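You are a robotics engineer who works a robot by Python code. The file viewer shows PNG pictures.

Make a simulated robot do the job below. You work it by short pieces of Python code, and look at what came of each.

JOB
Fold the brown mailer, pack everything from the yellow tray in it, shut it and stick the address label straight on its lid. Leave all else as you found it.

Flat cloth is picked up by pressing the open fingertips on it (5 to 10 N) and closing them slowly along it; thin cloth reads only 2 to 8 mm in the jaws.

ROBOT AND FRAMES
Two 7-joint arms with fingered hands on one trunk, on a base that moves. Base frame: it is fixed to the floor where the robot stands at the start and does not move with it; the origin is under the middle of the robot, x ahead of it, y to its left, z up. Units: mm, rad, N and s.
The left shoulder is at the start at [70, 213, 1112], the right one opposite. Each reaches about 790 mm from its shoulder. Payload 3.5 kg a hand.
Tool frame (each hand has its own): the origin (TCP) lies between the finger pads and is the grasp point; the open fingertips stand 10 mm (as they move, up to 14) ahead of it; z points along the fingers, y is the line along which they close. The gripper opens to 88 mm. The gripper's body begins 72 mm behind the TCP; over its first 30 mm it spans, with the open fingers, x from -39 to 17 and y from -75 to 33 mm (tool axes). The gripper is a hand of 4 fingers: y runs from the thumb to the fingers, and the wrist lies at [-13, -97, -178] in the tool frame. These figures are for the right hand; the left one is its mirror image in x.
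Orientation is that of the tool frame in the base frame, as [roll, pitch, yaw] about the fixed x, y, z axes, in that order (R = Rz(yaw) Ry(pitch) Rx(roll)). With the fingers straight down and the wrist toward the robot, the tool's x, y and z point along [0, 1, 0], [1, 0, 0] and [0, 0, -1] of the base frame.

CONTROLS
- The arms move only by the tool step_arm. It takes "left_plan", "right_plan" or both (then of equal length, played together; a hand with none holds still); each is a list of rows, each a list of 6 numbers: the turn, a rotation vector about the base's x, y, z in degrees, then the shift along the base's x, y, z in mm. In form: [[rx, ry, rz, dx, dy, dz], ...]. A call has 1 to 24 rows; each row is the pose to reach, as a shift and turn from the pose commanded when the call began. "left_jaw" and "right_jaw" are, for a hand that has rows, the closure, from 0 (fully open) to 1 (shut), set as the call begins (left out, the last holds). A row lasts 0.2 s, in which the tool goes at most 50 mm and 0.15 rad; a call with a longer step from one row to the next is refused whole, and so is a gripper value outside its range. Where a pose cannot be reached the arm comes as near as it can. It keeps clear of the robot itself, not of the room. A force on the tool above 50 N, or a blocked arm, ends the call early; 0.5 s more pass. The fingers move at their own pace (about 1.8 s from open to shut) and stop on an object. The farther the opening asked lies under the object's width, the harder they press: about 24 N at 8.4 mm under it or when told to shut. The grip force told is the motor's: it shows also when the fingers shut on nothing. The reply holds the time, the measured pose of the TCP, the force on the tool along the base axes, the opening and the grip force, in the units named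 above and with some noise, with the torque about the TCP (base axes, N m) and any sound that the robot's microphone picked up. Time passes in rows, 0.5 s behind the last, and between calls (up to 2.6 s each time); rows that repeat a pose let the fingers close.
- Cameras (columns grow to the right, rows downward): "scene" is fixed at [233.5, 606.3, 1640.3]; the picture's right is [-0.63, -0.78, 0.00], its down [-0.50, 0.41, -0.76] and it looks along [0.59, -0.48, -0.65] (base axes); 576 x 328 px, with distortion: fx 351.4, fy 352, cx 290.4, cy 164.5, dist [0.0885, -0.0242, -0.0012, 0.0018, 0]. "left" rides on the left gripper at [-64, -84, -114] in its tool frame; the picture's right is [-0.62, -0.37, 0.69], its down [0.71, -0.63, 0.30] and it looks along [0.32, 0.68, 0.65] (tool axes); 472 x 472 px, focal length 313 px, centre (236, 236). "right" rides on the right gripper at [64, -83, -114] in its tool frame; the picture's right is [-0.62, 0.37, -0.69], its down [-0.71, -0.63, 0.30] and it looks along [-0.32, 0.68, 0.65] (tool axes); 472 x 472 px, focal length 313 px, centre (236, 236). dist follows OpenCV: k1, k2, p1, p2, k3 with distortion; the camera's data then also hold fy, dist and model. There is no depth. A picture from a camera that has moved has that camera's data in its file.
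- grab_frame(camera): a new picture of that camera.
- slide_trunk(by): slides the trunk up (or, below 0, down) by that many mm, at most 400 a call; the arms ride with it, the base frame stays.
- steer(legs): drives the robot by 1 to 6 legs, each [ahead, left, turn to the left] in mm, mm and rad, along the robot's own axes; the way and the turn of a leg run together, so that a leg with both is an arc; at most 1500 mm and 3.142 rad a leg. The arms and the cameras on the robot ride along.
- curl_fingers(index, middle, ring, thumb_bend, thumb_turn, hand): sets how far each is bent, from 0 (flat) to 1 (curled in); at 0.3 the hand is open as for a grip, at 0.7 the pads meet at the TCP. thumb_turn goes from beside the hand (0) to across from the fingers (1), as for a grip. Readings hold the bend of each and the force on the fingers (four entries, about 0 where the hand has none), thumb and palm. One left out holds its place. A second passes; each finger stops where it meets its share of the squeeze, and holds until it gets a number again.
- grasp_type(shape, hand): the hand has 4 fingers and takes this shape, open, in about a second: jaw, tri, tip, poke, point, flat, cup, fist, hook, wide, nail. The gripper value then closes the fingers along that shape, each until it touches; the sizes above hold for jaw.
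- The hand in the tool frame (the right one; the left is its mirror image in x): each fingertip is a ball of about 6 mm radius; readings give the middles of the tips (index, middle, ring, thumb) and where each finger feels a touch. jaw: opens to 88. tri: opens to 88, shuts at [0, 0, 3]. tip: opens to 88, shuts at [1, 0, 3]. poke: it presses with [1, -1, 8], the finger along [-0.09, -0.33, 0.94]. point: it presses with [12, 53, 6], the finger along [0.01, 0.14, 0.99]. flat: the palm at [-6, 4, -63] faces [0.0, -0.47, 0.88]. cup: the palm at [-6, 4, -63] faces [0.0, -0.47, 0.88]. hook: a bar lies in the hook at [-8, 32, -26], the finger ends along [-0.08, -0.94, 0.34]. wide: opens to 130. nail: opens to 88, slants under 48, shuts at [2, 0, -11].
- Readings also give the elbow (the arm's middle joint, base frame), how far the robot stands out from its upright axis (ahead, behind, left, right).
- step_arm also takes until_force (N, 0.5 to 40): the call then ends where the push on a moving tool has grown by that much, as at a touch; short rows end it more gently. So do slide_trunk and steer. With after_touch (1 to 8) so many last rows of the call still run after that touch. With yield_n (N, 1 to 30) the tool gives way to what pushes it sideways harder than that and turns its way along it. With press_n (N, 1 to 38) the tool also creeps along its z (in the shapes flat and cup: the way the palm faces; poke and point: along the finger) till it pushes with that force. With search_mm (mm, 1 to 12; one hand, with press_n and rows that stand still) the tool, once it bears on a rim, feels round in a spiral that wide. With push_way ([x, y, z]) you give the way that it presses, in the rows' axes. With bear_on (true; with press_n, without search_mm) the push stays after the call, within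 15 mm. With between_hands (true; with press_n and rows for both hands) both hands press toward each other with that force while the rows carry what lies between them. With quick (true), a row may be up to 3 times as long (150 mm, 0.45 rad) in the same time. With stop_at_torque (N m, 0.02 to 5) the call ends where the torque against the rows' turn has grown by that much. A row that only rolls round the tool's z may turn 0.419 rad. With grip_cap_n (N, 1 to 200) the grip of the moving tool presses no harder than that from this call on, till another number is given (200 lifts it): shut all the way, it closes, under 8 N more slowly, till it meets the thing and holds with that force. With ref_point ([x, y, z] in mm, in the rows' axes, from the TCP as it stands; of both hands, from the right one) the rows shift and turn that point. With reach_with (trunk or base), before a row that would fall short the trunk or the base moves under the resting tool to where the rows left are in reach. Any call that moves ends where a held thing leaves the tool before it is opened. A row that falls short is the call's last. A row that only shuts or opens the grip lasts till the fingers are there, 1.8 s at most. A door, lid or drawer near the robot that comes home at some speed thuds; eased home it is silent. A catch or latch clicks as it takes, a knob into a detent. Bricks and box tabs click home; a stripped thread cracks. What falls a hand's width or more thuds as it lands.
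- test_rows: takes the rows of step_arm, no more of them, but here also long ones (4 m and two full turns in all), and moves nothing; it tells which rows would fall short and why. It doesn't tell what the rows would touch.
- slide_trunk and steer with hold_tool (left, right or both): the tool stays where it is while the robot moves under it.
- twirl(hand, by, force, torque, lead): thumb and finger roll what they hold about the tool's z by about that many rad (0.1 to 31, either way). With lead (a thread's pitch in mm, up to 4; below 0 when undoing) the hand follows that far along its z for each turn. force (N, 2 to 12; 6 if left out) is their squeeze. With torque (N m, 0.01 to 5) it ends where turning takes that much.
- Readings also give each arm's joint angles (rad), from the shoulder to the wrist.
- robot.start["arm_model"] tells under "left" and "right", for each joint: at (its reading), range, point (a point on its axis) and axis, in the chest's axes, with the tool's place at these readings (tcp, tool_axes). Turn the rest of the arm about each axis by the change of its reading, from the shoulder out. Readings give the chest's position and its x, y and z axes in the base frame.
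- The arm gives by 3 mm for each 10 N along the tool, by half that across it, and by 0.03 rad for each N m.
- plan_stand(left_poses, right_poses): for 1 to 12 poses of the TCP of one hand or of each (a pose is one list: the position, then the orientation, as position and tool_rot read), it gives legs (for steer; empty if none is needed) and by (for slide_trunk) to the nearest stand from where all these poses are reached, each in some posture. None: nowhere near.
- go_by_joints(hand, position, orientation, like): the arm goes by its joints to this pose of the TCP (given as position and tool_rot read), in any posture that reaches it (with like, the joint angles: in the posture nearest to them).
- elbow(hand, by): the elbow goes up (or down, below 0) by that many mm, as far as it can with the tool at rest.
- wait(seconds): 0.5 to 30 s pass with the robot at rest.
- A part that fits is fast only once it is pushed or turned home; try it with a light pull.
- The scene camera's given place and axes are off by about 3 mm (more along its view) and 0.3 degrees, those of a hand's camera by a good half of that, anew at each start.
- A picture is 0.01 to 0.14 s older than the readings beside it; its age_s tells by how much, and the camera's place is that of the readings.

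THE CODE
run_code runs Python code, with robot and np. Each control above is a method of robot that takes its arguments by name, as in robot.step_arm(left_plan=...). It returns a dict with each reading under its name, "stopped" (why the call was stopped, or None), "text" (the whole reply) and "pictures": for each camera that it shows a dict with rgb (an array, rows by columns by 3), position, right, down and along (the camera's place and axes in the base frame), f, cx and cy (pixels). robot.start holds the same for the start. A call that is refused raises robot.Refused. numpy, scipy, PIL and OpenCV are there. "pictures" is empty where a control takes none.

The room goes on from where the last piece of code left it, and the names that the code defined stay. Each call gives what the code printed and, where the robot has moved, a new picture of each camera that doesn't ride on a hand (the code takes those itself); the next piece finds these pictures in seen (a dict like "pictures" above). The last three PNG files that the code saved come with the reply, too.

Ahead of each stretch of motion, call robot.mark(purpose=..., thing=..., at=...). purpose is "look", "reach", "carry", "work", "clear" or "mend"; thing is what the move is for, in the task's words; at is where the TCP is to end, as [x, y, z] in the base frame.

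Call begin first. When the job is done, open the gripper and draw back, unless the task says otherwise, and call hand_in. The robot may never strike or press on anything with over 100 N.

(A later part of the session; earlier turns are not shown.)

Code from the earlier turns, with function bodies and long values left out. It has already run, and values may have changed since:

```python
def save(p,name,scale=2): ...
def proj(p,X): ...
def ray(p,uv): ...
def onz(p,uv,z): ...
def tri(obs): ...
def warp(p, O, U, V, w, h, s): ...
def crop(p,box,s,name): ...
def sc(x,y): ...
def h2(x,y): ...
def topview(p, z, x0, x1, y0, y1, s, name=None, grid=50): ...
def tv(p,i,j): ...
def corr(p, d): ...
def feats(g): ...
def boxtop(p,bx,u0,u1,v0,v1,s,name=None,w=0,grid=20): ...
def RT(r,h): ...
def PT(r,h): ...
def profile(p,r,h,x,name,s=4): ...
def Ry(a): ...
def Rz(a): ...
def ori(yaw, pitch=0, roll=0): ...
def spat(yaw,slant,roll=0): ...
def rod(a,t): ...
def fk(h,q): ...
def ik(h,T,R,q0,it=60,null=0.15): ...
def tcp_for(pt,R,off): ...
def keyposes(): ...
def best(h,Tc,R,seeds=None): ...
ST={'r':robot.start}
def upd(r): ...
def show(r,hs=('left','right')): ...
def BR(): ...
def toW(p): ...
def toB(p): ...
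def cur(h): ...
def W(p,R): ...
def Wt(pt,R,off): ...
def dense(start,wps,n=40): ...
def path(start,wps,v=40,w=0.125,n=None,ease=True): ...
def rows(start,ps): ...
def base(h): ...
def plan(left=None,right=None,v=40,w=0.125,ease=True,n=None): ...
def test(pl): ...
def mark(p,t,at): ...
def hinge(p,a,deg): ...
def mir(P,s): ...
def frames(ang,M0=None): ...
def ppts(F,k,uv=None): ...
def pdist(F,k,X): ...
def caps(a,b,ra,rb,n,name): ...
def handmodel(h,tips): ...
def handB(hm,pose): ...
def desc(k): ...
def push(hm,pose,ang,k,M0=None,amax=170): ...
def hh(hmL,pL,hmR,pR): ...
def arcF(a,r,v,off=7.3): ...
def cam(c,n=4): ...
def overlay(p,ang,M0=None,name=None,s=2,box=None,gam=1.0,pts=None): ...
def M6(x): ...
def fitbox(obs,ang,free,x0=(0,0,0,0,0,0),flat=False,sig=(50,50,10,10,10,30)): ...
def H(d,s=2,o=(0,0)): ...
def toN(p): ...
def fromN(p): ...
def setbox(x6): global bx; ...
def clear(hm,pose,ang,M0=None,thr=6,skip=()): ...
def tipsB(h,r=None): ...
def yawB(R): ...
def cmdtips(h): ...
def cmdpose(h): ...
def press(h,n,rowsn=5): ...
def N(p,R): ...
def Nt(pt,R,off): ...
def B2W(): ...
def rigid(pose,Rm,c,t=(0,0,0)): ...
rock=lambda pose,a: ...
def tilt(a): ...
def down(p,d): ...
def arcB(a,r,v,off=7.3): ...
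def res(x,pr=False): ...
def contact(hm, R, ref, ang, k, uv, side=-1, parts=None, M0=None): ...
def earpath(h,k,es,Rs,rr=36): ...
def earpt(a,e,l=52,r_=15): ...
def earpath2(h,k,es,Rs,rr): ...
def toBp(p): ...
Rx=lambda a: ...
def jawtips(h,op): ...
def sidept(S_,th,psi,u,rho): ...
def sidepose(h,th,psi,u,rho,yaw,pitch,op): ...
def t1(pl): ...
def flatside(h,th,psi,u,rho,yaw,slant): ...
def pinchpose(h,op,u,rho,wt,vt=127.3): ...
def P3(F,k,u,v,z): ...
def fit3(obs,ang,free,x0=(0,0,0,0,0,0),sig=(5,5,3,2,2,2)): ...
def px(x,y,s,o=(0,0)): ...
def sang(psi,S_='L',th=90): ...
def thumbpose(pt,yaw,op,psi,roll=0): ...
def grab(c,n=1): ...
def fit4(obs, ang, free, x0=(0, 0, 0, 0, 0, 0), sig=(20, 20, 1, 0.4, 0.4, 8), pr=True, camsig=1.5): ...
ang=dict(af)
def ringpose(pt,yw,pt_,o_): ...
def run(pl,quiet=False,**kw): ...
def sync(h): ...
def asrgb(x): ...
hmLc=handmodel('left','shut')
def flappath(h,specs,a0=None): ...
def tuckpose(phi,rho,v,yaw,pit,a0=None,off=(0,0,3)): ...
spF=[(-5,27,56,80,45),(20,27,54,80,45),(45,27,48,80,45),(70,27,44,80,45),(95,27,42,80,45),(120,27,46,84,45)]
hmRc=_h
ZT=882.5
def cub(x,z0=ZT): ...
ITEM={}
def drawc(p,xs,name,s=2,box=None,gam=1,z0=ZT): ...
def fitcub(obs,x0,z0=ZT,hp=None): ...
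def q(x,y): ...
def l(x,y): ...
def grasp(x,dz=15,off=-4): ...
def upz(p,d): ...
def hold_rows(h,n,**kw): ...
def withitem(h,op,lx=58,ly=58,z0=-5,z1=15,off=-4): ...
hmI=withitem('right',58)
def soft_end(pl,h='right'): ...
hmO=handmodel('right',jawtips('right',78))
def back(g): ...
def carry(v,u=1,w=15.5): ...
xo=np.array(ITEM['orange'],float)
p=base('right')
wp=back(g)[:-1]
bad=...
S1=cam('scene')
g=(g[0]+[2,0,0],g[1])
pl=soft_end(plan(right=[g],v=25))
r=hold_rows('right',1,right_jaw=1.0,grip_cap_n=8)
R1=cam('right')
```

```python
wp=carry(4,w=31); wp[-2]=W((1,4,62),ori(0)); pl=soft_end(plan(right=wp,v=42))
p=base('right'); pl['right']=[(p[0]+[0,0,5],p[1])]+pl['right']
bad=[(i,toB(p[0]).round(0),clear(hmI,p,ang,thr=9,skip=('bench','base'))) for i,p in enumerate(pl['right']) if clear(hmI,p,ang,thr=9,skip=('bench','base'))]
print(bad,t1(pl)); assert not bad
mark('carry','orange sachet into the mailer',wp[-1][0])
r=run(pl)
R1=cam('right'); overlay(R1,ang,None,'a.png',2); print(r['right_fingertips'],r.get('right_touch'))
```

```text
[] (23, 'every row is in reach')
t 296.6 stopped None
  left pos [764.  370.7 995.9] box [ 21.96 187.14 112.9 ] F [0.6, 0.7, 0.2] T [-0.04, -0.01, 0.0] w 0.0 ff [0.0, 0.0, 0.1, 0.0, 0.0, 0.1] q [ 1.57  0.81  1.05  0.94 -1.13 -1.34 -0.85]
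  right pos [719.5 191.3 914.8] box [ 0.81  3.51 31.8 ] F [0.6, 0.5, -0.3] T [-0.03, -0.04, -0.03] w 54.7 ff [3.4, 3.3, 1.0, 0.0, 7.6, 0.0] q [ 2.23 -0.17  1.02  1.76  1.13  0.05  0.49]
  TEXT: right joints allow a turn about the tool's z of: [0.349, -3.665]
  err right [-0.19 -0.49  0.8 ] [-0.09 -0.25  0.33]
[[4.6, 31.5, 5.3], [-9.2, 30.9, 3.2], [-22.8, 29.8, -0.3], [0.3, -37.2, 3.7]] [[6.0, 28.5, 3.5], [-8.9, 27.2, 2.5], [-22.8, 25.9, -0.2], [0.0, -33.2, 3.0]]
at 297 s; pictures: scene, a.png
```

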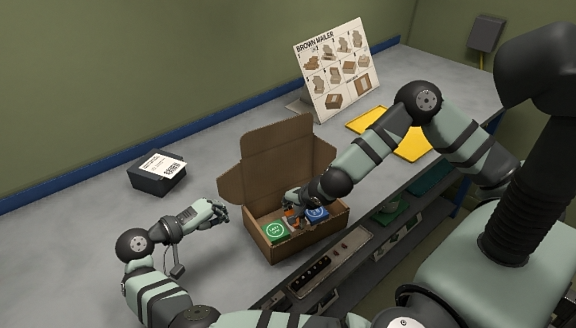

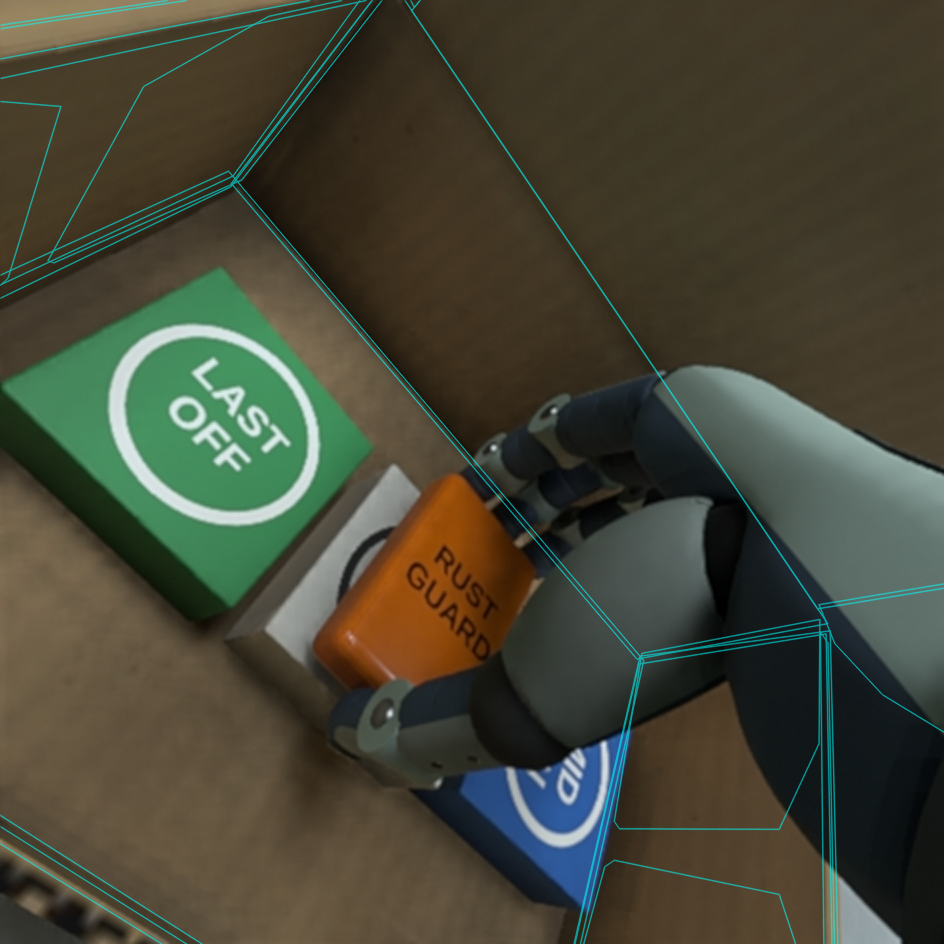

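```python
fp=flappath('left',spF)
pre=[W((76,207,103),ori(-80,45)),W((110,195,102),ori(-80,45))]
plA=plan(left=pre,v=30)
for p in plA['left']: print(toB(p[0]).round(0),clear(hmLc,p,ang,thr=10))
print(t1(plA)); print(t1({'left':pre+fp}))
hold=W((0,4,10),ori(0)); print(clear(hmO,hold,ang,thr=12))
XR=handB(hmO,hold)
for p in fp:
    XL=handB(hmLc,p); D=np.linalg.norm(XL[:,None]-XR[None],axis=2)-hmLc[1][:,None]-hmO[1][None]; print(D.min().round(0),end=' ')
print(clear(hmO,hold,dict(ang,dustL=125,lid=15),thr=15))
```

```text
-5 [108. 163. 104.] ['dustL:index1 -0@(232,179)']
20 [ 78. 167. 104.] ['dustL:index1 -0@(217,168)']
45 [ 55. 155. 104.] ['dustL:index1 -0@(217,166)']
70 [ 40. 138. 104.] ['dustL:index -0@(189,158)']
95 [ 34. 119. 104.] ['dustL:middle1 -0@(221,144)']
120 [ 29. 101. 104.] ['dustL:ring1 -0@(220,133)']
[ 31. 193. 111.] []
[ 53. 203. 106.] []
[ 77. 207. 103.] []
[100. 201. 102.] []
[110. 195. 102.] []
(5, 'left hand would fall short: row 4, 5 (row 4: the arm is stretched; short by 10.0 mm and 0.0 rad; no clear posture reaches the last pose from here; it does with the base 100.0 mm ahead and 0.0 to the left; it does with the tool turned by [0.384, -0.244, 0.262] rad about the base axes; with reach_with the robot looks for a place f')
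(8, 'left hand would fall short: row 2 (row 2: the arm is stretched; short by 21.0 mm and 0.0 rad; another posture of the arm reaches the last pose; with reach_with the robot looks for a place from which the rows are in reach)')
['base:middle -0@(45,-5)', 'bench:middle 2']
150.0 142.0 125.0 106.0 87.0 70.0 ['base:middle -0@(45,-5)', 'bench:middle 2']
at 297 s; pictures: scene
```

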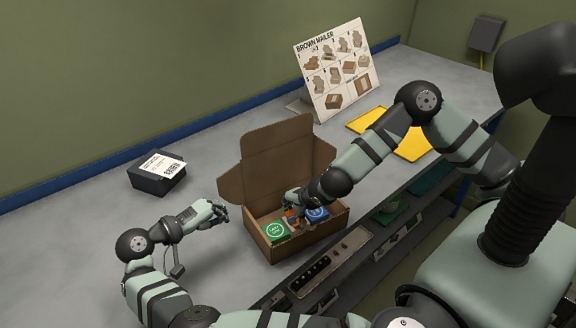

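```python
def reach(h,poses,start=None):
    out=[]
    t=robot.test_rows(**{h+'_plan':rows(base(h),poses)})['text'].split('\n')[0]; return t[:200]
for y0,p0 in [(70,45),(65,45),(70,30),(60,45),(75,25)]:
    sp=[(-5,27,56,y0,p0),(20,27,54,y0,p0),(45,27,48,y0+3,p0),(70,27,44,y0+8,45),(95,27,42,78,45),(120,27,46,84,45)]
    fp=flappath('left',sp)
    b=toB(fp[0][0]); pre=[W((b[0]-30,b[1]+42,103),ori(-y0-3,p0)),W((b[0]+3,b[1]+25,103),ori(-y0,p0))]
    print([clear(hmLc,p,ang,thr=8) for p in pre]); print(y0,p0,reach('left',pre+fp))
```

```text
-5 [113. 162. 104.] ['dustL:index1 -0@(237,180)']
20 [ 80. 167. 104.] ['dustL:index1 -0@(227,176)']
45 [ 56. 156. 104.] ['dustL:index1 -0@(217,165)']
70 [ 40. 138. 104.] ['dustL:index -0@(189,158)']
95 [ 34. 119. 104.] ['dustL:middle1 -0@(221,144)']
120 [ 29. 101. 104.] ['dustL:ring1 -0@(220,133)']
[[], []]
70 45 every row is in reach
-5 [116. 161. 104.] ['dustL:index1 -0@(237,178)']
20 [ 81. 167. 104.] ['dustL:index1 -0@(227,175)']
45 [ 56. 156. 104.] ['dustL:index1 -0@(217,164)']
70 [ 41. 138. 104.] ['dustL:index -0@(189,157)']
95 [ 34. 119. 104.] ['dustL:middle1 -0@(221,144)']
120 [ 29. 101. 104.] ['dustL:ring1 -0@(220,133)']
[[], []]
65 45 every row is in reach
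-5 [113. 161. 104.] ['dustL:palm -0@(249,182)']
20 [ 83. 167. 105.] ['dustL:index1 -0@(248,174)']
45 [ 59. 158. 105.] ['dustL:index1 -0@(217,156)']
70 [ 40. 138. 104.] ['dustL:index -0@(189,158)']
95 [ 34. 119. 104.] ['dustL:middle1 -0@(221,144)']
120 [ 29. 101. 104.] ['dustL:ring1 -0@(220,133)']
[[], []]
70 30 every row is in reach
-5 [119. 160. 104.] ['dustL:index1 -0@(243,179)']
20 [ 82. 167. 104.] ['dustL:index1 -0@(227,174)']
45 [ 57. 156. 104.] ['dustL:index1 -0@(217,163)']
70 [ 41. 138. 104.] ['dustL:index -0@(184,156)']
95 [ 34. 119. 104.] ['dustL:middle1 -0@(221,144)']
120 [ 29. 101. 104.] ['dustL:ring1 -0@(220,133)']
[[], []]
60 45 every row is in reach
-5 [112. 161. 104.] ['dustL:palm -0@(251,178)']
20 [ 82. 167. 105.] ['dustL:index1 -0@(249,169)']
45 [ 61. 159. 105.] ['dustL:index1 -0@(216,154)']
70 [ 40. 137. 104.] ['dustL:index -0@(189,159)']
95 [ 34. 119. 104.] ['dustL:middle1 -0@(221,144)']
120 [ 29. 101. 104.] ['dustL:ring1 -0@(220,133)']
[[], []]
75 25 every row is in reach
at 297 s; pictures: scene
```

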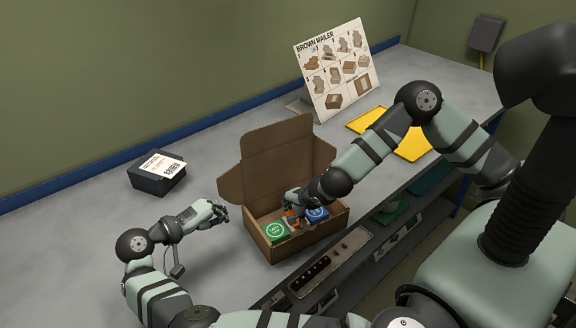

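```python
for y0,p0 in [(66,55),(62,60)]:
    sp=[(-5,27,56,y0,p0),(20,27,54,y0,p0),(45,27,48,y0+4,p0-2),(70,27,44,y0+10,p0-5),(95,27,42,78,47),(120,27,46,84,45)]
    fp=flappath('left',sp)
    b=toB(fp[0][0]); pre=[W((b[0]-34,b[1]+40,103),ori(-y0-4,p0-2)),W((b[0]+1,b[1]+23,103),ori(-y0,p0))]
    print([clear(hmLc,p,ang,thr=8) for p in pre]); print(y0,p0,reach('left',pre+fp))
    print([toB(p[0]+p[1]@np.array([-66,-88,-119.])).round(0) for p in pre+fp])
```

```text
-5 [113. 162. 103.] ['dustL:index1 -0@(224,177)']
20 [ 79. 167. 103.] ['dustL:index1 -0@(219,177)']
45 [ 54. 155. 104.] ['dustL:index1 -0@(216,169)']
70 [ 40. 138. 104.] ['dustL:index -0@(184,157)']
95 [ 34. 118. 104.] ['dustL:middle1 -0@(221,144)']
120 [ 29. 101. 104.] ['dustL:ring1 -0@(220,133)']
[[], []]
66 55 every row is in reach
[array([-34., 318., 104.]), array([ -7., 293.,  99.]), array([ -8., 270.,  99.]), array([-41., 275., 100.]), array([-58., 271., 105.]), array([-59., 265., 113.]), array([-61., 248., 121.]), array([-52., 240., 126.])]
-5 [115. 161. 103.] ['dustL:index1 -0@(222,179)']
20 [ 80. 167. 103.] ['dustL:index1 -0@(214,174)']
45 [ 54. 154. 103.] ['dustL:index -0@(202,165)']
70 [ 40. 137. 104.] ['dustL:index -0@(185,157)']
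95 [ 34. 118. 104.] ['dustL:middle1 -0@(221,144)']
120 [ 29. 101. 104.] ['dustL:ring1 -0@(220,133)']
[[], []]
62 60 every row is in reach
[array([-40., 309.,  91.]), array([-12., 283.,  86.]), array([-13., 260.,  86.]), array([-47., 266.,  86.]), array([-66., 262.,  92.]), array([-68., 258., 100.]), array([-61., 248., 121.]), array([-52., 240., 126.])]
at 297 s; pictures: scene
```

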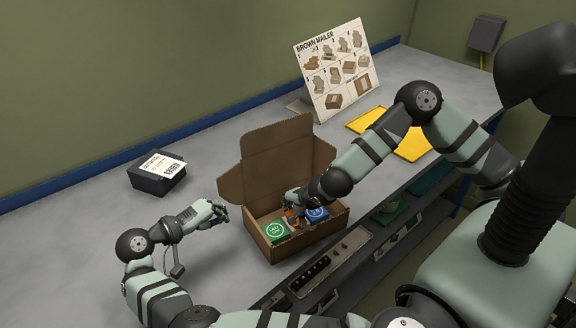

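```python
y0,p0=66,55
sp=[(-5,27,56,y0,p0),(20,27,54,y0,p0),(45,27,48,y0+4,p0-2),(70,27,44,y0+10,p0-5),(95,27,42,78,47),(120,27,46,84,45)]
fp=flappath('left',sp)
b=toB(fp[0][0]); pre=[W((b[0]-38,b[1]+42,104),ori(-y0-5,p0-3)),W((b[0]+1,b[1]+22,103),ori(-y0,p0))]
p=base('right'); mark('clear','orange sachet',p[0]+[0,0,-1.5])
r=run({'right':[(p[0]+[0,0,-1.5],p[1])]*3},right_jaw=0.08,grip_cap_n=200,quiet=True); print(r['right_gripper_width'],r['stopped'])
assert r['right_gripper_width']>68
pl=plan(left=pre,right=[W((0,4,10.5),ori(0))],v=28)
print([clear(hmLc,p,ang,thr=8) for p in pl['left']])
mark('reach','left dust flap of the mailer',pre[-1][0])
r=run(pl)
print(tipsB('right').round(1))
R1=cam('right'); overlay(R1,ang,None,'a.png',2)
S1=cam('scene'); overlay(S1,ang,None,'b.png',5,(190,100,380,280),0.7)
```

```text
-5 [113. 162. 103.] ['dustL:index1 -0@(224,177)']
20 [ 79. 167. 103.] ['dustL:index1 -0@(219,177)']
45 [ 54. 155. 104.] ['dustL:index1 -0@(216,169)']
70 [ 40. 138. 104.] ['dustL:index -0@(184,157)']
95 [ 34. 118. 104.] ['dustL:middle1 -0@(221,144)']
120 [ 29. 101. 104.] ['dustL:ring1 -0@(220,133)']
74.0 None
[[], [], [], [], []]
t 300.0 stopped None
  left pos [857.2 355.3 986.6] box [116.36 183.81 103.6 ] F [0.6, 0.5, -0.2] T [0.01, 0.0, 0.03] w 0.0 ff [0.1, 0.0, 0.0, 0.0, 0.0, 0.0] q [ 1.32  0.6   1.44  0.58 -0.84 -1.3  -1.04]
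  right pos [718.5 192.8 892.8] box [-0.37  4.87  9.8 ] F [0.0, 0.1, 0.2] T [0.0, 0.0, -0.01] w 80.5 ff [0.1, 0.0, 0.0, 0.0, 0.2, 0.0] q [ 2.19 -0.2   0.99  1.76  1.11  0.09  0.52]
  TEXT: left joints allow a turn about the tool's z of: [0.0, -3.665] | right joints allow a turn about the tool's z of: [0.349, -3.665]
  err left [2.47 0.22 0.6 ] [ 0.28  0.32 -0.08]
  err right [-0.37  0.87 -0.7 ] [-0.2  -0.24  0.33]
[[ 45.2  10.5   7.1]
 [ 46.3  -4.4   7.1]
 [ 45.4 -18.9  10.6]
 [-47.2   5.2   8.2]]
at 300 s; pictures: scene, a.png, b.png
```

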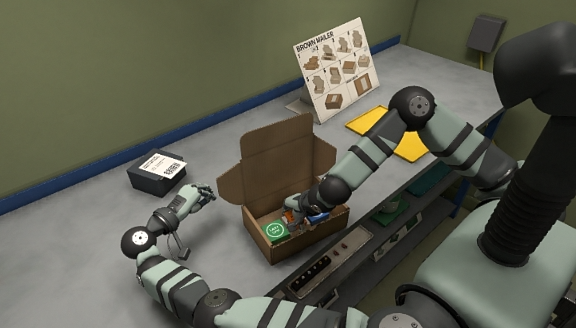

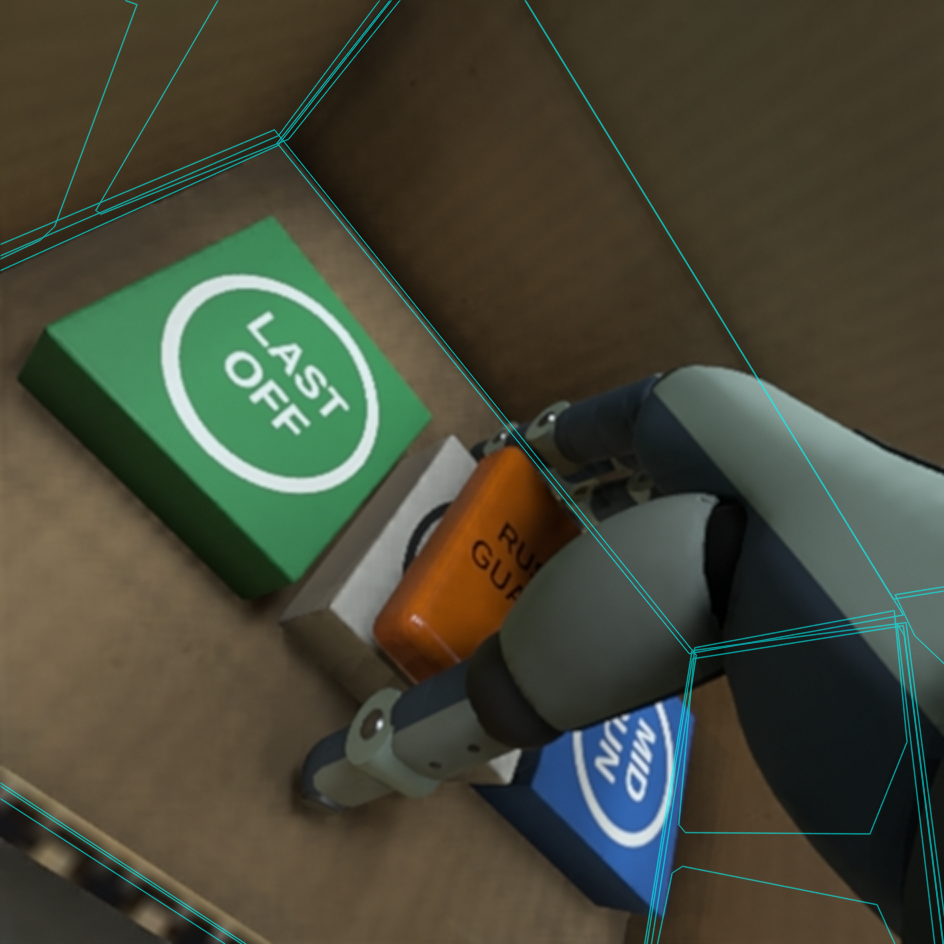

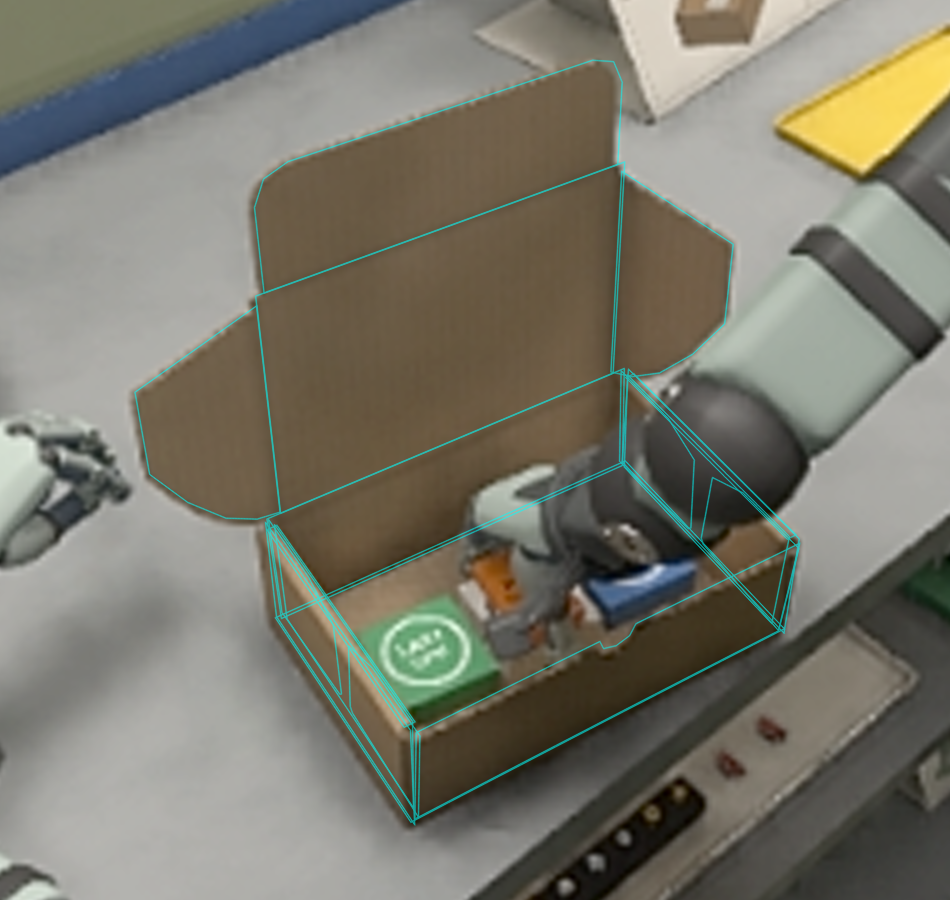

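```python
mark('work','hold the mailer down',W((0,4,8),ori(0))[0])
r=press('right',20)
print(r['right_finger forces'])
```

```text
t 301.5 stopped None
  right pos [719.5 192.1 891.2] box [0.71 4.31 8.2 ] F [-3.0, -1.2, 20.0] T [-0.22, -0.43, -0.1] w 80.0 ff [0.0, 15.7, 0.1, 0.1, 5.0, 0.0] q [ 2.18 -0.22  0.98  1.75  1.11  0.11  0.53]
  TEXT: right joints allow a turn about the tool's z of: [0.349, -3.665]
[0.33, 0.34, 0.33, 0.34, 0.98] [[46.4, 9.8, 6.6], [46.8, -4.7, 5.9], [46.3, -19.6, 10.1], [-47.1, 3.7, 4.9]]
[0.0, 15.7, 0.1, 0.1, 5.0, 0.0]
at 301 s; pictures: scene
```

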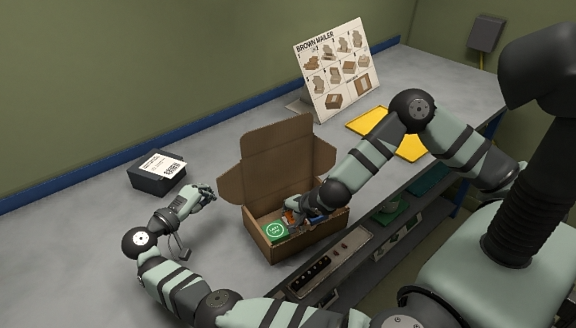

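```python
off=BR()@np.array([-1.5,0,0])
wp=[(p[0]+off,p[1]) for p in fp]
pl=plan(left=wp,v=18,w=0.08); print(t1(pl))
mark('work','fold the left dust flap',wp[-1][0])
r=run(pl)
S1=cam('scene'); overlay(S1,dict(ang,dustL=120),None,'b.png',5,(190,100,380,280),0.7)
R1=cam('right'); overlay(R1,dict(ang,dustL=120),None,'a.png',2)
L1=cam('left'); overlay(L1,dict(ang,dustL=120),None,'c.png',2)
```

```text
(10, 'every row is in reach')
t 304.0 stopped None
  left pos [756.8 286.4 988. ] box [ 25.62 102.61 105.  ] F [-0.5, 3.8, 0.9] T [-0.05, -0.05, 0.12] w 0.0 ff [0.0, 0.2, 3.2, 0.0, 0.0, 0.1] q [ 1.72  0.67  0.72  1.12 -1.14 -1.06 -0.95]
  right pos [718.  192.1 891. ] box [-0.78  4.12  8.  ] F [-5.6, -0.4, 19.3] T [-0.17, -0.39, -0.1] w 78.5 ff [0.1, 14.6, 0.1, 0.0, 5.1, 0.0] q [ 2.18 -0.22  0.97  1.75  1.11  0.11  0.53]
  TEXT: left joints allow a turn about the tool's z of: [0.175, -5.934]
  err left [-1.59  1.12  0.61] [0.17 0.34 0.16]
at 304 s; pictures: scene, b.png, a.png, c.png
```

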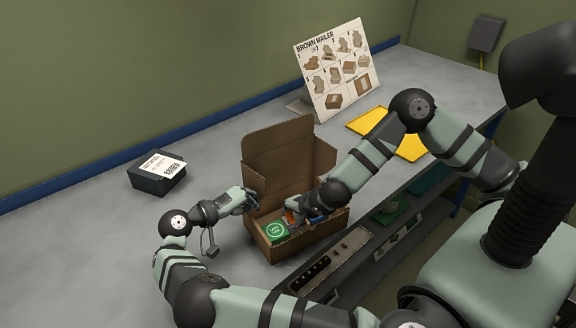

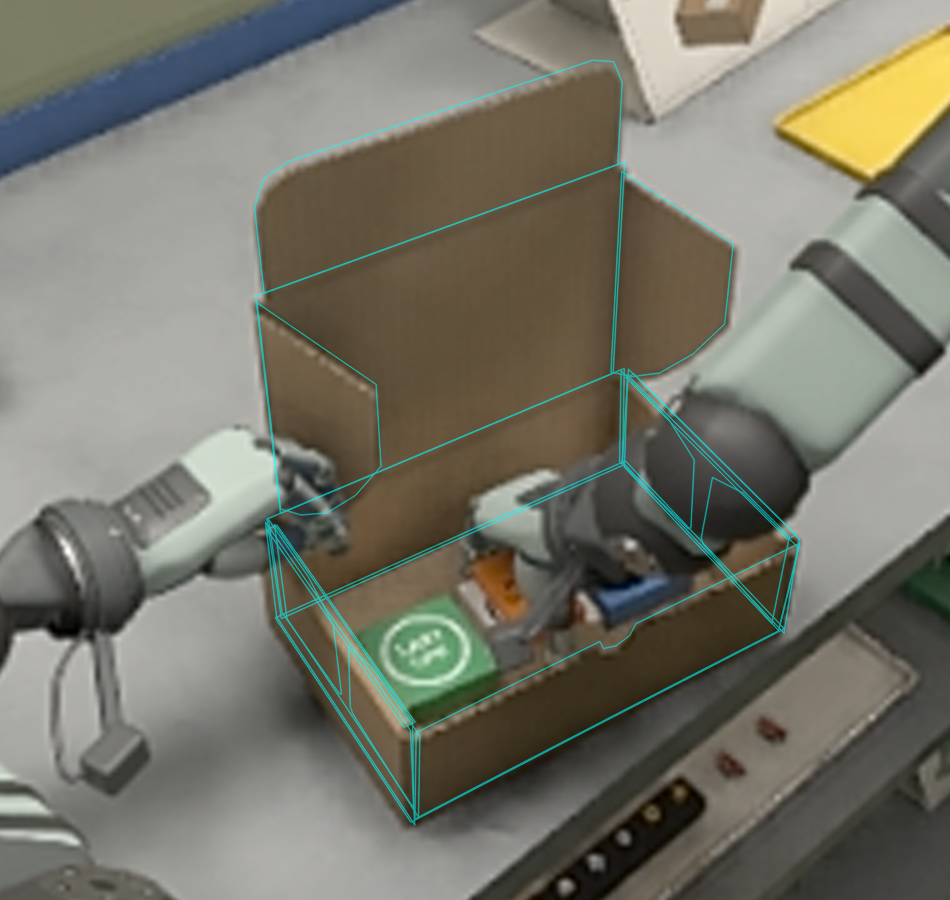

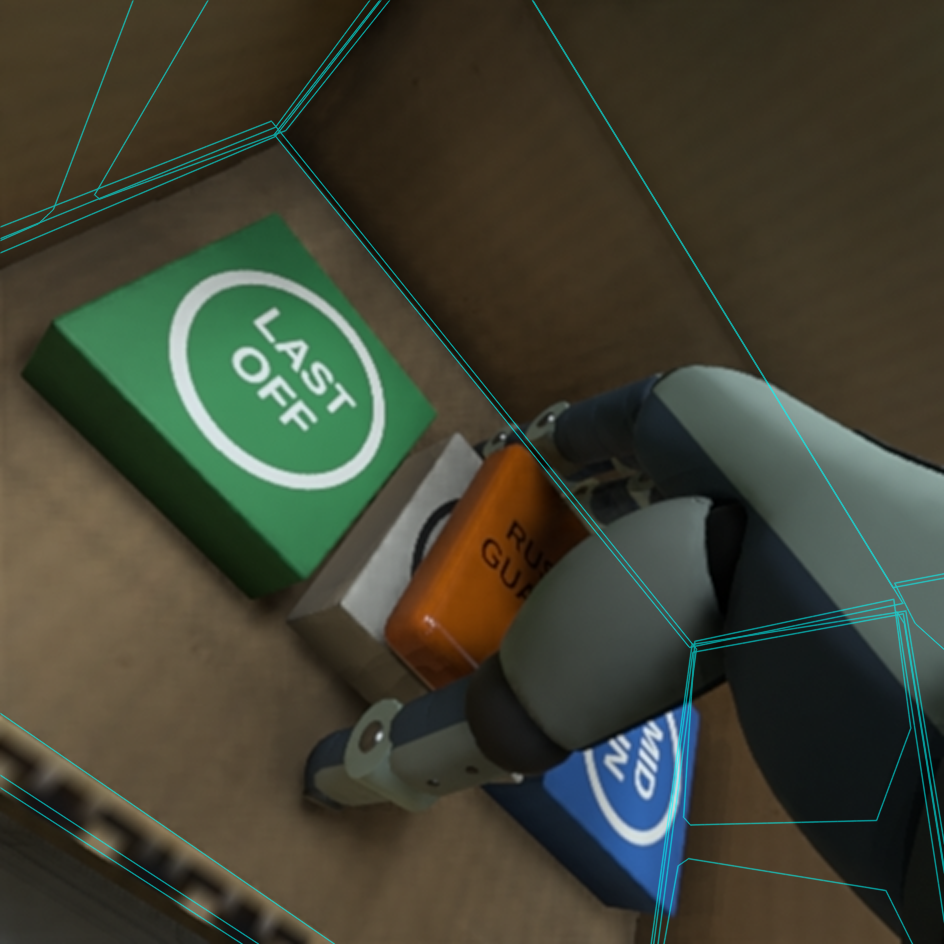

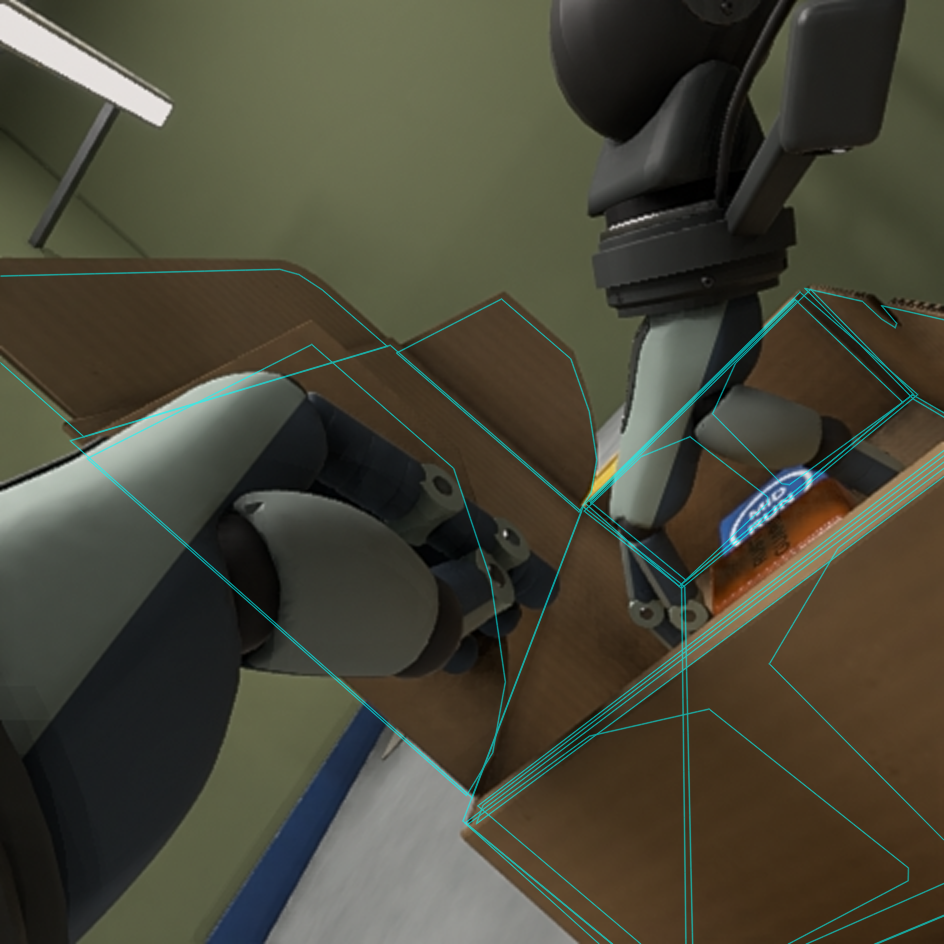

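```python
ang.update(lid=5,dustL=62)
def tuckwps(v,yaw,p0,p1,phis=(0,20,40,60,80,100,112),rho=55,a0=None):
    return [tuckpose(f,rho,v,yaw,p0+(p1-p0)*f/phis[-1],a0)[0] for f in phis]
for v,yaw,p0,p1 in [(-10,0,25,82),(-30,0,25,82),(-10,0,15,90),(-30,3,20,88),(10,0,25,82)]:
    tw=tuckwps(v,yaw,p0,p1); b=toB(tw[0][0])
    pre=[W((-5,4,60),ori(0)),W((-15,0,150),ori(0,8)),W((-5,v,270),ori(yaw,p0-3)),W((b[0]-25,v,b[2]+42),ori(yaw,p0))]
    print(v,yaw,p0,p1,reach('right',pre+tw))
print([toB(p[0]).round(0) for p in tw])
```

```text
-10 0 25 82 right hand would fall short: row 8, 9, 10, 11 (row 8: the arm would meet the robot's body; short by 19.0 mm and 0.157 rad; another posture of the arm reaches the last pose; with reach_with the robot l
-30 0 25 82 right hand would fall short: row 8, 9, 10, 11 (row 8: the arm would meet the robot's body; short by 11.0 mm and 0.105 rad; another posture of the arm reaches the last pose; with reach_with the robot l
-10 0 15 90 right hand would fall short: row 8, 9, 10, 11 (row 8: the arm would meet the robot's body; short by 15.0 mm and 0.175 rad; another posture of the arm reaches the last pose; with reach_with the robot l
-30 3 20 88 right hand would fall short: row 8, 9, 10, 11 (row 8: the arm would meet the robot's body; short by 8.0 mm and 0.087 rad; another posture of the arm reaches the last pose; with reach_with the robot lo
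10 0 25 82 right hand would fall short: row 7, 8, 9, 10, 11 (row 7: the arm would meet the robot's body; short by 5.0 mm and 0.052 rad; the last pose is in reach with the trunk moved by -200.0 mm; with reach_wit
[array([ 75.,  10., 280.]), array([ 55.,  10., 276.]), array([ 39.,  10., 266.]), array([ 26.,  10., 250.]), array([ 20.,  10., 232.]), array([ 21.,  10., 212.]), array([ 24.,  10., 201.])]
at 304 s; pictures: scene
```

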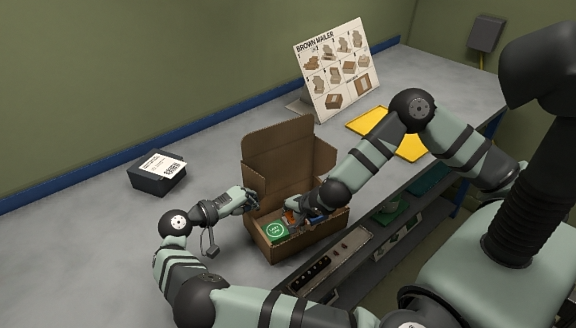

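```python
for v,yaw,p0,p1 in [(50,0,25,82),(30,0,25,82),(10,0,25,82),(30,0,15,90),(0,0,20,85)]:
    tw=tuckwps(v,yaw,p0,p1); b=toB(tw[0][0])
    pre=[W((20,165,125),ori(-70,42)),W((5,130,240),ori(-30,30)),W((b[0]-25,v,b[2]+42),ori(yaw,p0))]
    print('L',v,yaw,p0,p1,reach('left',pre+tw))
for v,yaw,p0,p1 in [(-60,0,25,75),(-40,15,25,80),(-30,25,25,80),(-70,8,25,80)]:
    tw=tuckwps(v,yaw,p0,p1); b=toB(tw[0][0])
    pre=[W((-5,4,60),ori(0)),W((-15,0,150),ori(0,8)),W((-5,v,270),ori(yaw,p0-3)),W((b[0]-25,v,b[2]+42),ori(yaw,p0))]
    print('R',v,yaw,p0,p1,reach('right',pre+tw))
```

```text
L 50 0 25 82 left hand would fall short: row 6, 7, 8, 9, 10 (row 6: the arm would meet the other arm; short by 9.0 mm and 0.087 rad; the last pose is in reach with the trunk moved by 50.0 mm; with reach_with the r
L 30 0 25 82 left hand would fall short: row 6, 7, 8, 9, 10 (row 6: the arm would meet the other arm; short by 15.0 mm and 0.157 rad; the last pose is in reach with the trunk moved by 100.0 mm; with reach_with the
L 10 0 25 82 left hand would fall short: row 6, 7, 8, 9, 10 (row 6: the arm would meet the other arm; short by 21.0 mm and 0.192 rad; the last pose is in reach with the trunk moved by 150.0 mm; with reach_with the
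L 30 0 15 90 left hand would fall short: row 6, 7, 8, 9, 10 (row 6: the arm would meet the other arm; short by 9.0 mm and 0.122 rad; the last pose is in reach with the trunk moved by 100.0 mm; with reach_with the 
L 0 0 20 85 left hand would fall short: row 6, 7, 8, 9, 10 (row 6: the arm would meet the other arm; short by 19.0 mm and 0.192 rad; the last pose is in reach with the trunk moved by 150.0 mm; with reach_with the
R -60 0 25 75 right hand would fall short: row 9, 10, 11 (row 9: the arm would meet the robot's body; short by 20.0 mm and 0.14 rad; the last pose is in reach with the trunk moved by 50.0 mm; with reach_with the ro
R -40 15 25 80 right hand would fall short: row 9, 10, 11 (row 9: the arm would meet the robot's body; short by 15.0 mm and 0.122 rad; another posture of the arm reaches the last pose; with reach_with the robot look
R -30 25 25 80 right hand would fall short: row 9, 10, 11 (row 9: joint 5 at its end (1 is at the shoulder); short by 9.0 mm and 0.087 rad; another posture of the arm reaches the last pose; with reach_with the robot
R -70 8 25 80 right hand would fall short: row 9, 10, 11 (row 9: the arm would meet the robot's body; short by 19.0 mm and 0.157 rad; the last pose is in reach with the trunk moved by -50.0 mm; with reach_with the
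at 304 s; pictures: scene
```

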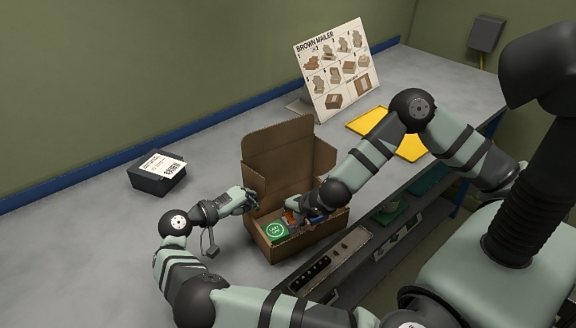

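```python
def flapc(h,lid,phi,aa,d,yaw,pit,a0=None,pr=False):
    S_='L' if h=='left' else 'R'; s=1 if h=='left' else -1; hm=hmLc if h=='left' else hmRc
    a=dict(a0 or ang,lid=lid); a['dust'+S_]=phi
    p=contact(hm,ori(-s*yaw,pit),np.array([-s*2,6,3.]),a,'dust'+S_,(152.15+aa,s*(107.2+d)))
    if pr: print(h,lid,phi,toB(p[0]).round(0),clear(hm,p,a,thr=8))
    return p
aT=dict(ang,tuck=58)
YL,YR,PP=66,78,62
DL=[flapc('left',l,f,112,36,YL,PP,aT,True) for l,f in [(4,50),(4,70),(4,93),(20,93),(40,93),(58,93)]]
DR=[flapc('right',l,f,112,36,YR,PP,aT,True) for l,f in [(4,50),(4,70),(4,93),(20,93),(40,93),(58,93)]]
def reach2(pl,pr): return robot.test_rows(left_plan=rows(base('left'),pl),right_plan=rows(base('right'),pr))['text'].split('\n')[0][:420]
preR=[W((-5,4,60),ori(0)),W((-30,-10,105),ori(3,3)),W((-45,-110,130),ori(25,15)),W((-10,-190,165),ori(60,45)),DR[0]]
for v,yaw,p0,p1 in [(50,0,25,82),(30,0,20,86),(10,0,25,82)]:
    tw=tuckwps(v,yaw,p0,p1); b=toB(tw[0][0])
    pre=[W((20,165,125),ori(-70,42)),W((20,165,125),ori(-70,42)),W((5,130,240),ori(-30,30)),W((0,100,280),ori(-15,25)),W((b[0]-25,v,b[2]+42),ori(yaw,p0))]
    L_=pre+tw+[W((-30,120,200),ori(-30,70))]+DL; R_=preR+[DR[0]]*8+DR
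    print('L',v,yaw,p0,p1,len(L_),reach2(L_,R_))
```

```text
left 4 50 [ 58. 144. 182.] ['dustL:index -0@(264,145)']
left 4 70 [ 49. 134. 182.] ['dustL:index -0@(264,145)']
left 4 93 [ 43. 119. 182.] ['dustL:index -0@(264,146)']
left 20 93 [ 14. 119. 167.] ['dustL:index -0@(265,146)']
left 40 93 [-15. 119. 139.] ['dustL:index -0@(266,145)']
left 58 93 [-32. 119. 106.] ['dustL:index -0@(266,145)']
right 4 50 [  59. -143.  182.] ['dustR:index -0@(264,-145)']
right 4 70 [  50. -133.  182.] ['dustR:index -0@(264,-146)']
right 4 93 [  45. -119.  182.] ['dustR:index -0@(264,-146)']
right 20 93 [  15. -119.  167.] ['dustR:index -0@(265,-146)']
right 40 93 [ -14. -119.  139.] ['dustR:index -0@(266,-146)']
right 58 93 [ -30. -119.  106.] ['dustR:index -0@(267,-145)']
L 50 0 25 82 19 left hand would fall short: row 10, 11, 12, 13, 14, 15, 16, 17, 18, 19 (row 10: joint 5 at its end (1 is at the shoulder); short by 11.0 mm and 0.105 rad; another posture of the arm reaches the last pose; with reach_with the robot looks for a place from which the rows are in reach)
L 30 0 20 86 19 left hand would fall short: row 10, 11, 12, 13, 14, 15, 16, 17, 18, 19 (row 10: joint 5 at its end (1 is at the shoulder); short by 11.0 mm and 0.105 rad; another posture of the arm reaches the last pose; with reach_with the robot looks for a place from which the rows are in reach)
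L 10 0 25 82 19 left hand would fall short: row 10, 11, 12, 13, 14, 15, 16, 17, 18, 19 (row 10: joint 5 at its end (1 is at the shoulder); short by 11.0 mm and 0.087 rad; another posture of the arm reaches the last pose; with reach_with the robot looks for a place from which the rows are in reach)
at 304 s; pictures: scene
```

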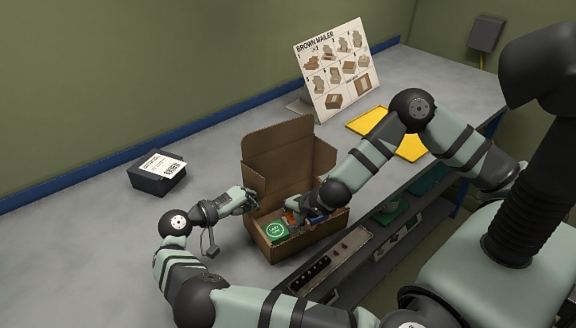

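```python
am=robot.start['arm_model']; 
print(am['left'].keys() if isinstance(am['left'],dict) else am['left'])
print(am['left'])
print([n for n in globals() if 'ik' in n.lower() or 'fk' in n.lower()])
for v,yaw,p0,p1 in [(55,10,25,80),(55,-10,25,80),(55,-20,25,80),(80,0,25,80),(55,0,25,70),(55,0,25,62)]:
    tw=tuckwps(v,yaw,p0,p1); b=toB(tw[0][0])
    pre=[W((20,165,125),ori(-70,42)),W((20,165,125),ori(-70,42)),W((5,130,240),ori(-30,30)),W((0,100,280),ori(-15,25)),W((b[0]-25,v,b[2]+42),ori(yaw,p0))]
    L_=pre+tw; R_=preR+[DR[0]]*7
    print('L',v,yaw,p0,p1,len(L_),reach2(L_,R_)[:230])
```

```text
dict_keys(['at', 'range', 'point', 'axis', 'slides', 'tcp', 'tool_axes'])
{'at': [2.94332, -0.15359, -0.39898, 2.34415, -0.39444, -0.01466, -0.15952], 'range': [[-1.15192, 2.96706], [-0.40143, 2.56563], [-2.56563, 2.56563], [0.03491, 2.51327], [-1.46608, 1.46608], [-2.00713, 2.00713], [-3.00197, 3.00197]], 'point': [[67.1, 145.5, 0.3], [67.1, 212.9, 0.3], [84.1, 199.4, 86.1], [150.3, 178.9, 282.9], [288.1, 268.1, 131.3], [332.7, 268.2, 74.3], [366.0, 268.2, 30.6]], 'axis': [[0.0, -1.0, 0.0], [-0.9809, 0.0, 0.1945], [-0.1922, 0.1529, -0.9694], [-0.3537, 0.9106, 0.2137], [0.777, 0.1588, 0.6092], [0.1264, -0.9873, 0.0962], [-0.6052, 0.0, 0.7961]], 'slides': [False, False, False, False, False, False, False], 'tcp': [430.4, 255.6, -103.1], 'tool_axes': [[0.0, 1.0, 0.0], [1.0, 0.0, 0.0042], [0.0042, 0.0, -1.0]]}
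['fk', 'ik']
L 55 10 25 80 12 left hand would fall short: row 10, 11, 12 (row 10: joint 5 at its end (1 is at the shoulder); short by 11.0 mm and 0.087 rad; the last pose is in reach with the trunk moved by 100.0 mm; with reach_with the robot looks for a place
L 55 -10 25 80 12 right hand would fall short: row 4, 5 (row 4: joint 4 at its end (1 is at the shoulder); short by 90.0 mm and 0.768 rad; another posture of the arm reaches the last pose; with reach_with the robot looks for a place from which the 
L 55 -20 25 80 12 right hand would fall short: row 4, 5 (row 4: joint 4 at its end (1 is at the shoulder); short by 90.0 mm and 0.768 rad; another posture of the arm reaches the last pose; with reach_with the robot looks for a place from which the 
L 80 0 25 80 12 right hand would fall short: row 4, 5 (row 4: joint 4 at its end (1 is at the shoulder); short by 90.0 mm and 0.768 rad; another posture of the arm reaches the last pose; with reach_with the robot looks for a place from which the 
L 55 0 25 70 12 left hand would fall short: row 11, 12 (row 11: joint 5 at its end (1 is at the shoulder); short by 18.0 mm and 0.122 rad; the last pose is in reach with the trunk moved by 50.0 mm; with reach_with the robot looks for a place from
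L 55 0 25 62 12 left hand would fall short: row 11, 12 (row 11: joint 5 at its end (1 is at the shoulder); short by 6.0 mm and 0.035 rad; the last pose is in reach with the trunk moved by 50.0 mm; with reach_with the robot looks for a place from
at 304 s; pictures: scene
```

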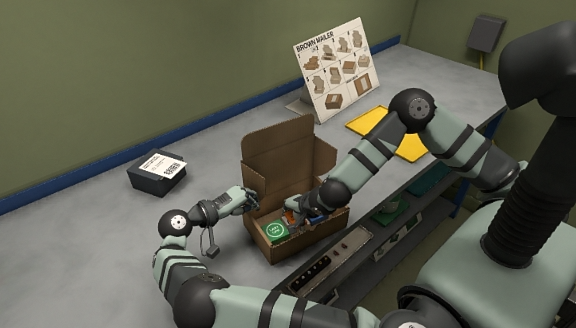

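```python
def chest(dz=0):
    r=ST['r']; return np.array(r['chest position'])+[0,0,dz],np.array(r['chest axes']).T
def ikpath(h,poses,q0=None,dz=0,pr=True,step=True):
    c,A=chest(dz); q=np.array(q0 if q0 is not None else ST['r'][h+'_joint angles']); out=[]; prev=None
    for p in poses:
        sub=[p] if prev is None else path(prev,[p],v=60,w=0.25,ease=False)
        for s_ in sub: q,e,m,pts=ik(h,A.T@(s_[0]-c),A.T@s_[1],q,it=25)
        prev=p; out.append((q,e,m))
        if pr: print(toB(p[0]).round(0),q.round(2),'err %.1f margin %.2f'%(e,m),'elbow',(c+A@pts[3]).round(0))
    return out
v,yaw,p0,p1=40,0,25,82
tw=tuckwps(v,yaw,p0,p1); b=toB(tw[0][0])
pre=[W((20,165,125),ori(-70,42)),W((5,130,240),ori(-30,30)),W((0,100,280),ori(-15,25)),W((b[0]-25,v,b[2]+42),ori(yaw,p0))]
_=ikpath('left',[cur('left')]+pre+tw+[W((-30,120,200),ori(-30,70))]+DL)
print()
_=ikpath('right',[cur('right')]+preR+DR)
```

```text
[ 26. 103. 105.] [ 1.7   0.7   0.82  1.14 -1.   -1.11 -1.04] err 0.0 margin 0.46 elbow [ 522.  535. 1122.]
[ 20. 165. 125.] [ 2.    0.87  0.55  1.36 -0.85 -0.93 -1.16] err 0.0 margin 0.62 elbow [ 473.  574. 1171.]
[  5. 130. 240.] [ 2.83  0.93  0.49  2.08  0.17 -0.12 -1.  ] err 0.0 margin 0.14 elbow [ 361.  579. 1280.]
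[  0. 100. 280.] [ 2.55  0.89  1.22  2.08  0.88  0.05 -0.68] err 0.0 margin 0.41 elbow [ 402.  566. 1276.]
[ 50.  40. 322.] [ 2.53  0.45  1.32  1.78  1.13  0.12 -0.37] err 0.0 margin 0.33 elbow [ 451.  461. 1333.]
[ 75.  40. 280.] [ 2.44  0.44  1.27  1.79  1.06  0.22 -0.37] err 0.0 margin 0.41 elbow [ 474.  459. 1317.]
[ 55.  40. 276.] [ 2.44  0.51  1.27  2.03  1.07  0.49 -0.24] err 0.0 margin 0.40 elbow [ 467.  478. 1312.]
[ 39.  40. 266.] [ 2.43  0.52  1.22  2.22  1.1   0.78 -0.07] err 0.0 margin 0.29 elbow [ 468.  480. 1309.]
[ 26.  40. 250.] [2.53 0.29 0.97 2.35 1.22 1.08 0.4 ] err 0.0 margin 0.16 elbow [ 467.  420. 1339.]
[ 20.  40. 232.] [ 2.67 -0.4   0.51  2.35  1.47  1.13  1.46] err 32.5 margin 0.00 elbow [ 445.  228. 1336.]
[ 21.  40. 212.] [ 2.59 -0.4   0.45  2.24  1.47  1.19  1.44] err 102.6 margin 0.00 elbow [ 462.  230. 1325.]
[ 24.  40. 201.] [ 2.53 -0.4   0.4   2.14  1.47  1.24  1.43] err 141.6 margin 0.00 elbow [ 477.  232. 1314.]
[-30. 120. 200.] [ 2.47 -0.4  -0.14  2.39  0.76  2.01  1.25] err 78.7 margin 0.00 elbow [ 492.  247. 1307.]
[ 58. 144. 182.] [ 1.59 -0.4  -1.37  1.24  0.07  2.01  1.56] err 129.7 margin 0.00 elbow [ 581.  275. 1110.]
[ 49. 134. 182.] [ 1.53 -0.4  -1.53  1.2  -0.23  2.01  1.36] err 134.6 margin 0.00 elbow [ 581.  275. 1099.]
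[ 43. 119. 182.] [ 1.58 -0.4  -1.37  1.18  0.07  2.01  1.56] err 131.6 margin 0.00 elbow [ 581.  275. 1107.]
[ 14. 119. 167.] [ 1.51 -0.4  -1.52  1.18 -0.23  2.01  1.33] err 163.9 margin 0.00 elbow [ 581.  275. 1091.]
[-15. 119. 139.] [ 1.49 -0.4  -1.36  1.19  0.07  2.01  1.49] err 194.2 margin 0.00 elbow [ 580.  275. 1083.]
[-32. 119. 106.] [ 1.37 -0.4  -1.5   1.18 -0.23  2.01  1.2 ] err 210.1 margin 0.00 elbow [ 576.  275. 1054.]

[-1.  4.  8.] [ 2.15 -0.2   0.99  1.74  1.14  0.13  0.51] err 0.0 margin 0.20 elbow [ 560.   19. 1255.]
[-5.  4. 60.] [ 2.29 -0.16  1.04  1.75  1.13 -0.02  0.47] err 0.0 margin 0.24 elbow [ 541.    7. 1290.]
[-30. -10. 105.] [ 2.45 -0.1   1.11  1.92  1.14 -0.06  0.51] err 0.0 margin 0.30 elbow [ 511.  -12. 1328.]
[ -45. -110.  130.] [2.51 0.45 1.12 2.49 1.07 0.38 0.2 ] err 0.0 margin 0.02 elbow [ 499. -172. 1329.]
[ -10. -190.  165.] [ 2.48  1.56  0.68  2.39  0.14 -0.03 -1.56] err 0.0 margin 0.12 elbow [ 369. -371. 1114.]
[  59. -143.  182.] [ 1.96  1.07  0.75  1.85 -0.7  -0.44 -1.43] err 0.0 margin 0.67 elbow [ 490. -318. 1153.]
[  59. -143.  182.] [ 1.96  1.08  0.76  1.85 -0.7  -0.44 -1.43] err 0.0 margin 0.66 elbow [ 490. -319. 1152.]
[  50. -133.  182.] [ 1.96  1.07  0.76  1.9  -0.68 -0.4  -1.46] err 0.0 margin 0.62 elbow [ 490. -318. 1153.]
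[  45. -119.  182.] [ 1.95  1.05  0.78  1.92 -0.67 -0.35 -1.48] err 0.0 margin 0.59 elbow [ 496. -314. 1154.]
[  15. -119.  167.] [ 1.95  1.1   0.74  2.04 -0.66 -0.32 -1.58] err 0.0 margin 0.47 elbow [ 484. -323. 1148.]
[ -14. -119.  139.] [ 1.9   1.13  0.69  2.14 -0.69 -0.3  -1.71] err 0.0 margin 0.38 elbow [ 478. -329. 1136.]
[ -30. -119.  106.] [ 1.8   1.12  0.65  2.15 -0.75 -0.31 -1.81] err 0.0 margin 0.36 elbow [ 483. -326. 1122.]
at 304 s; pictures: none, as the robot has not moved
```

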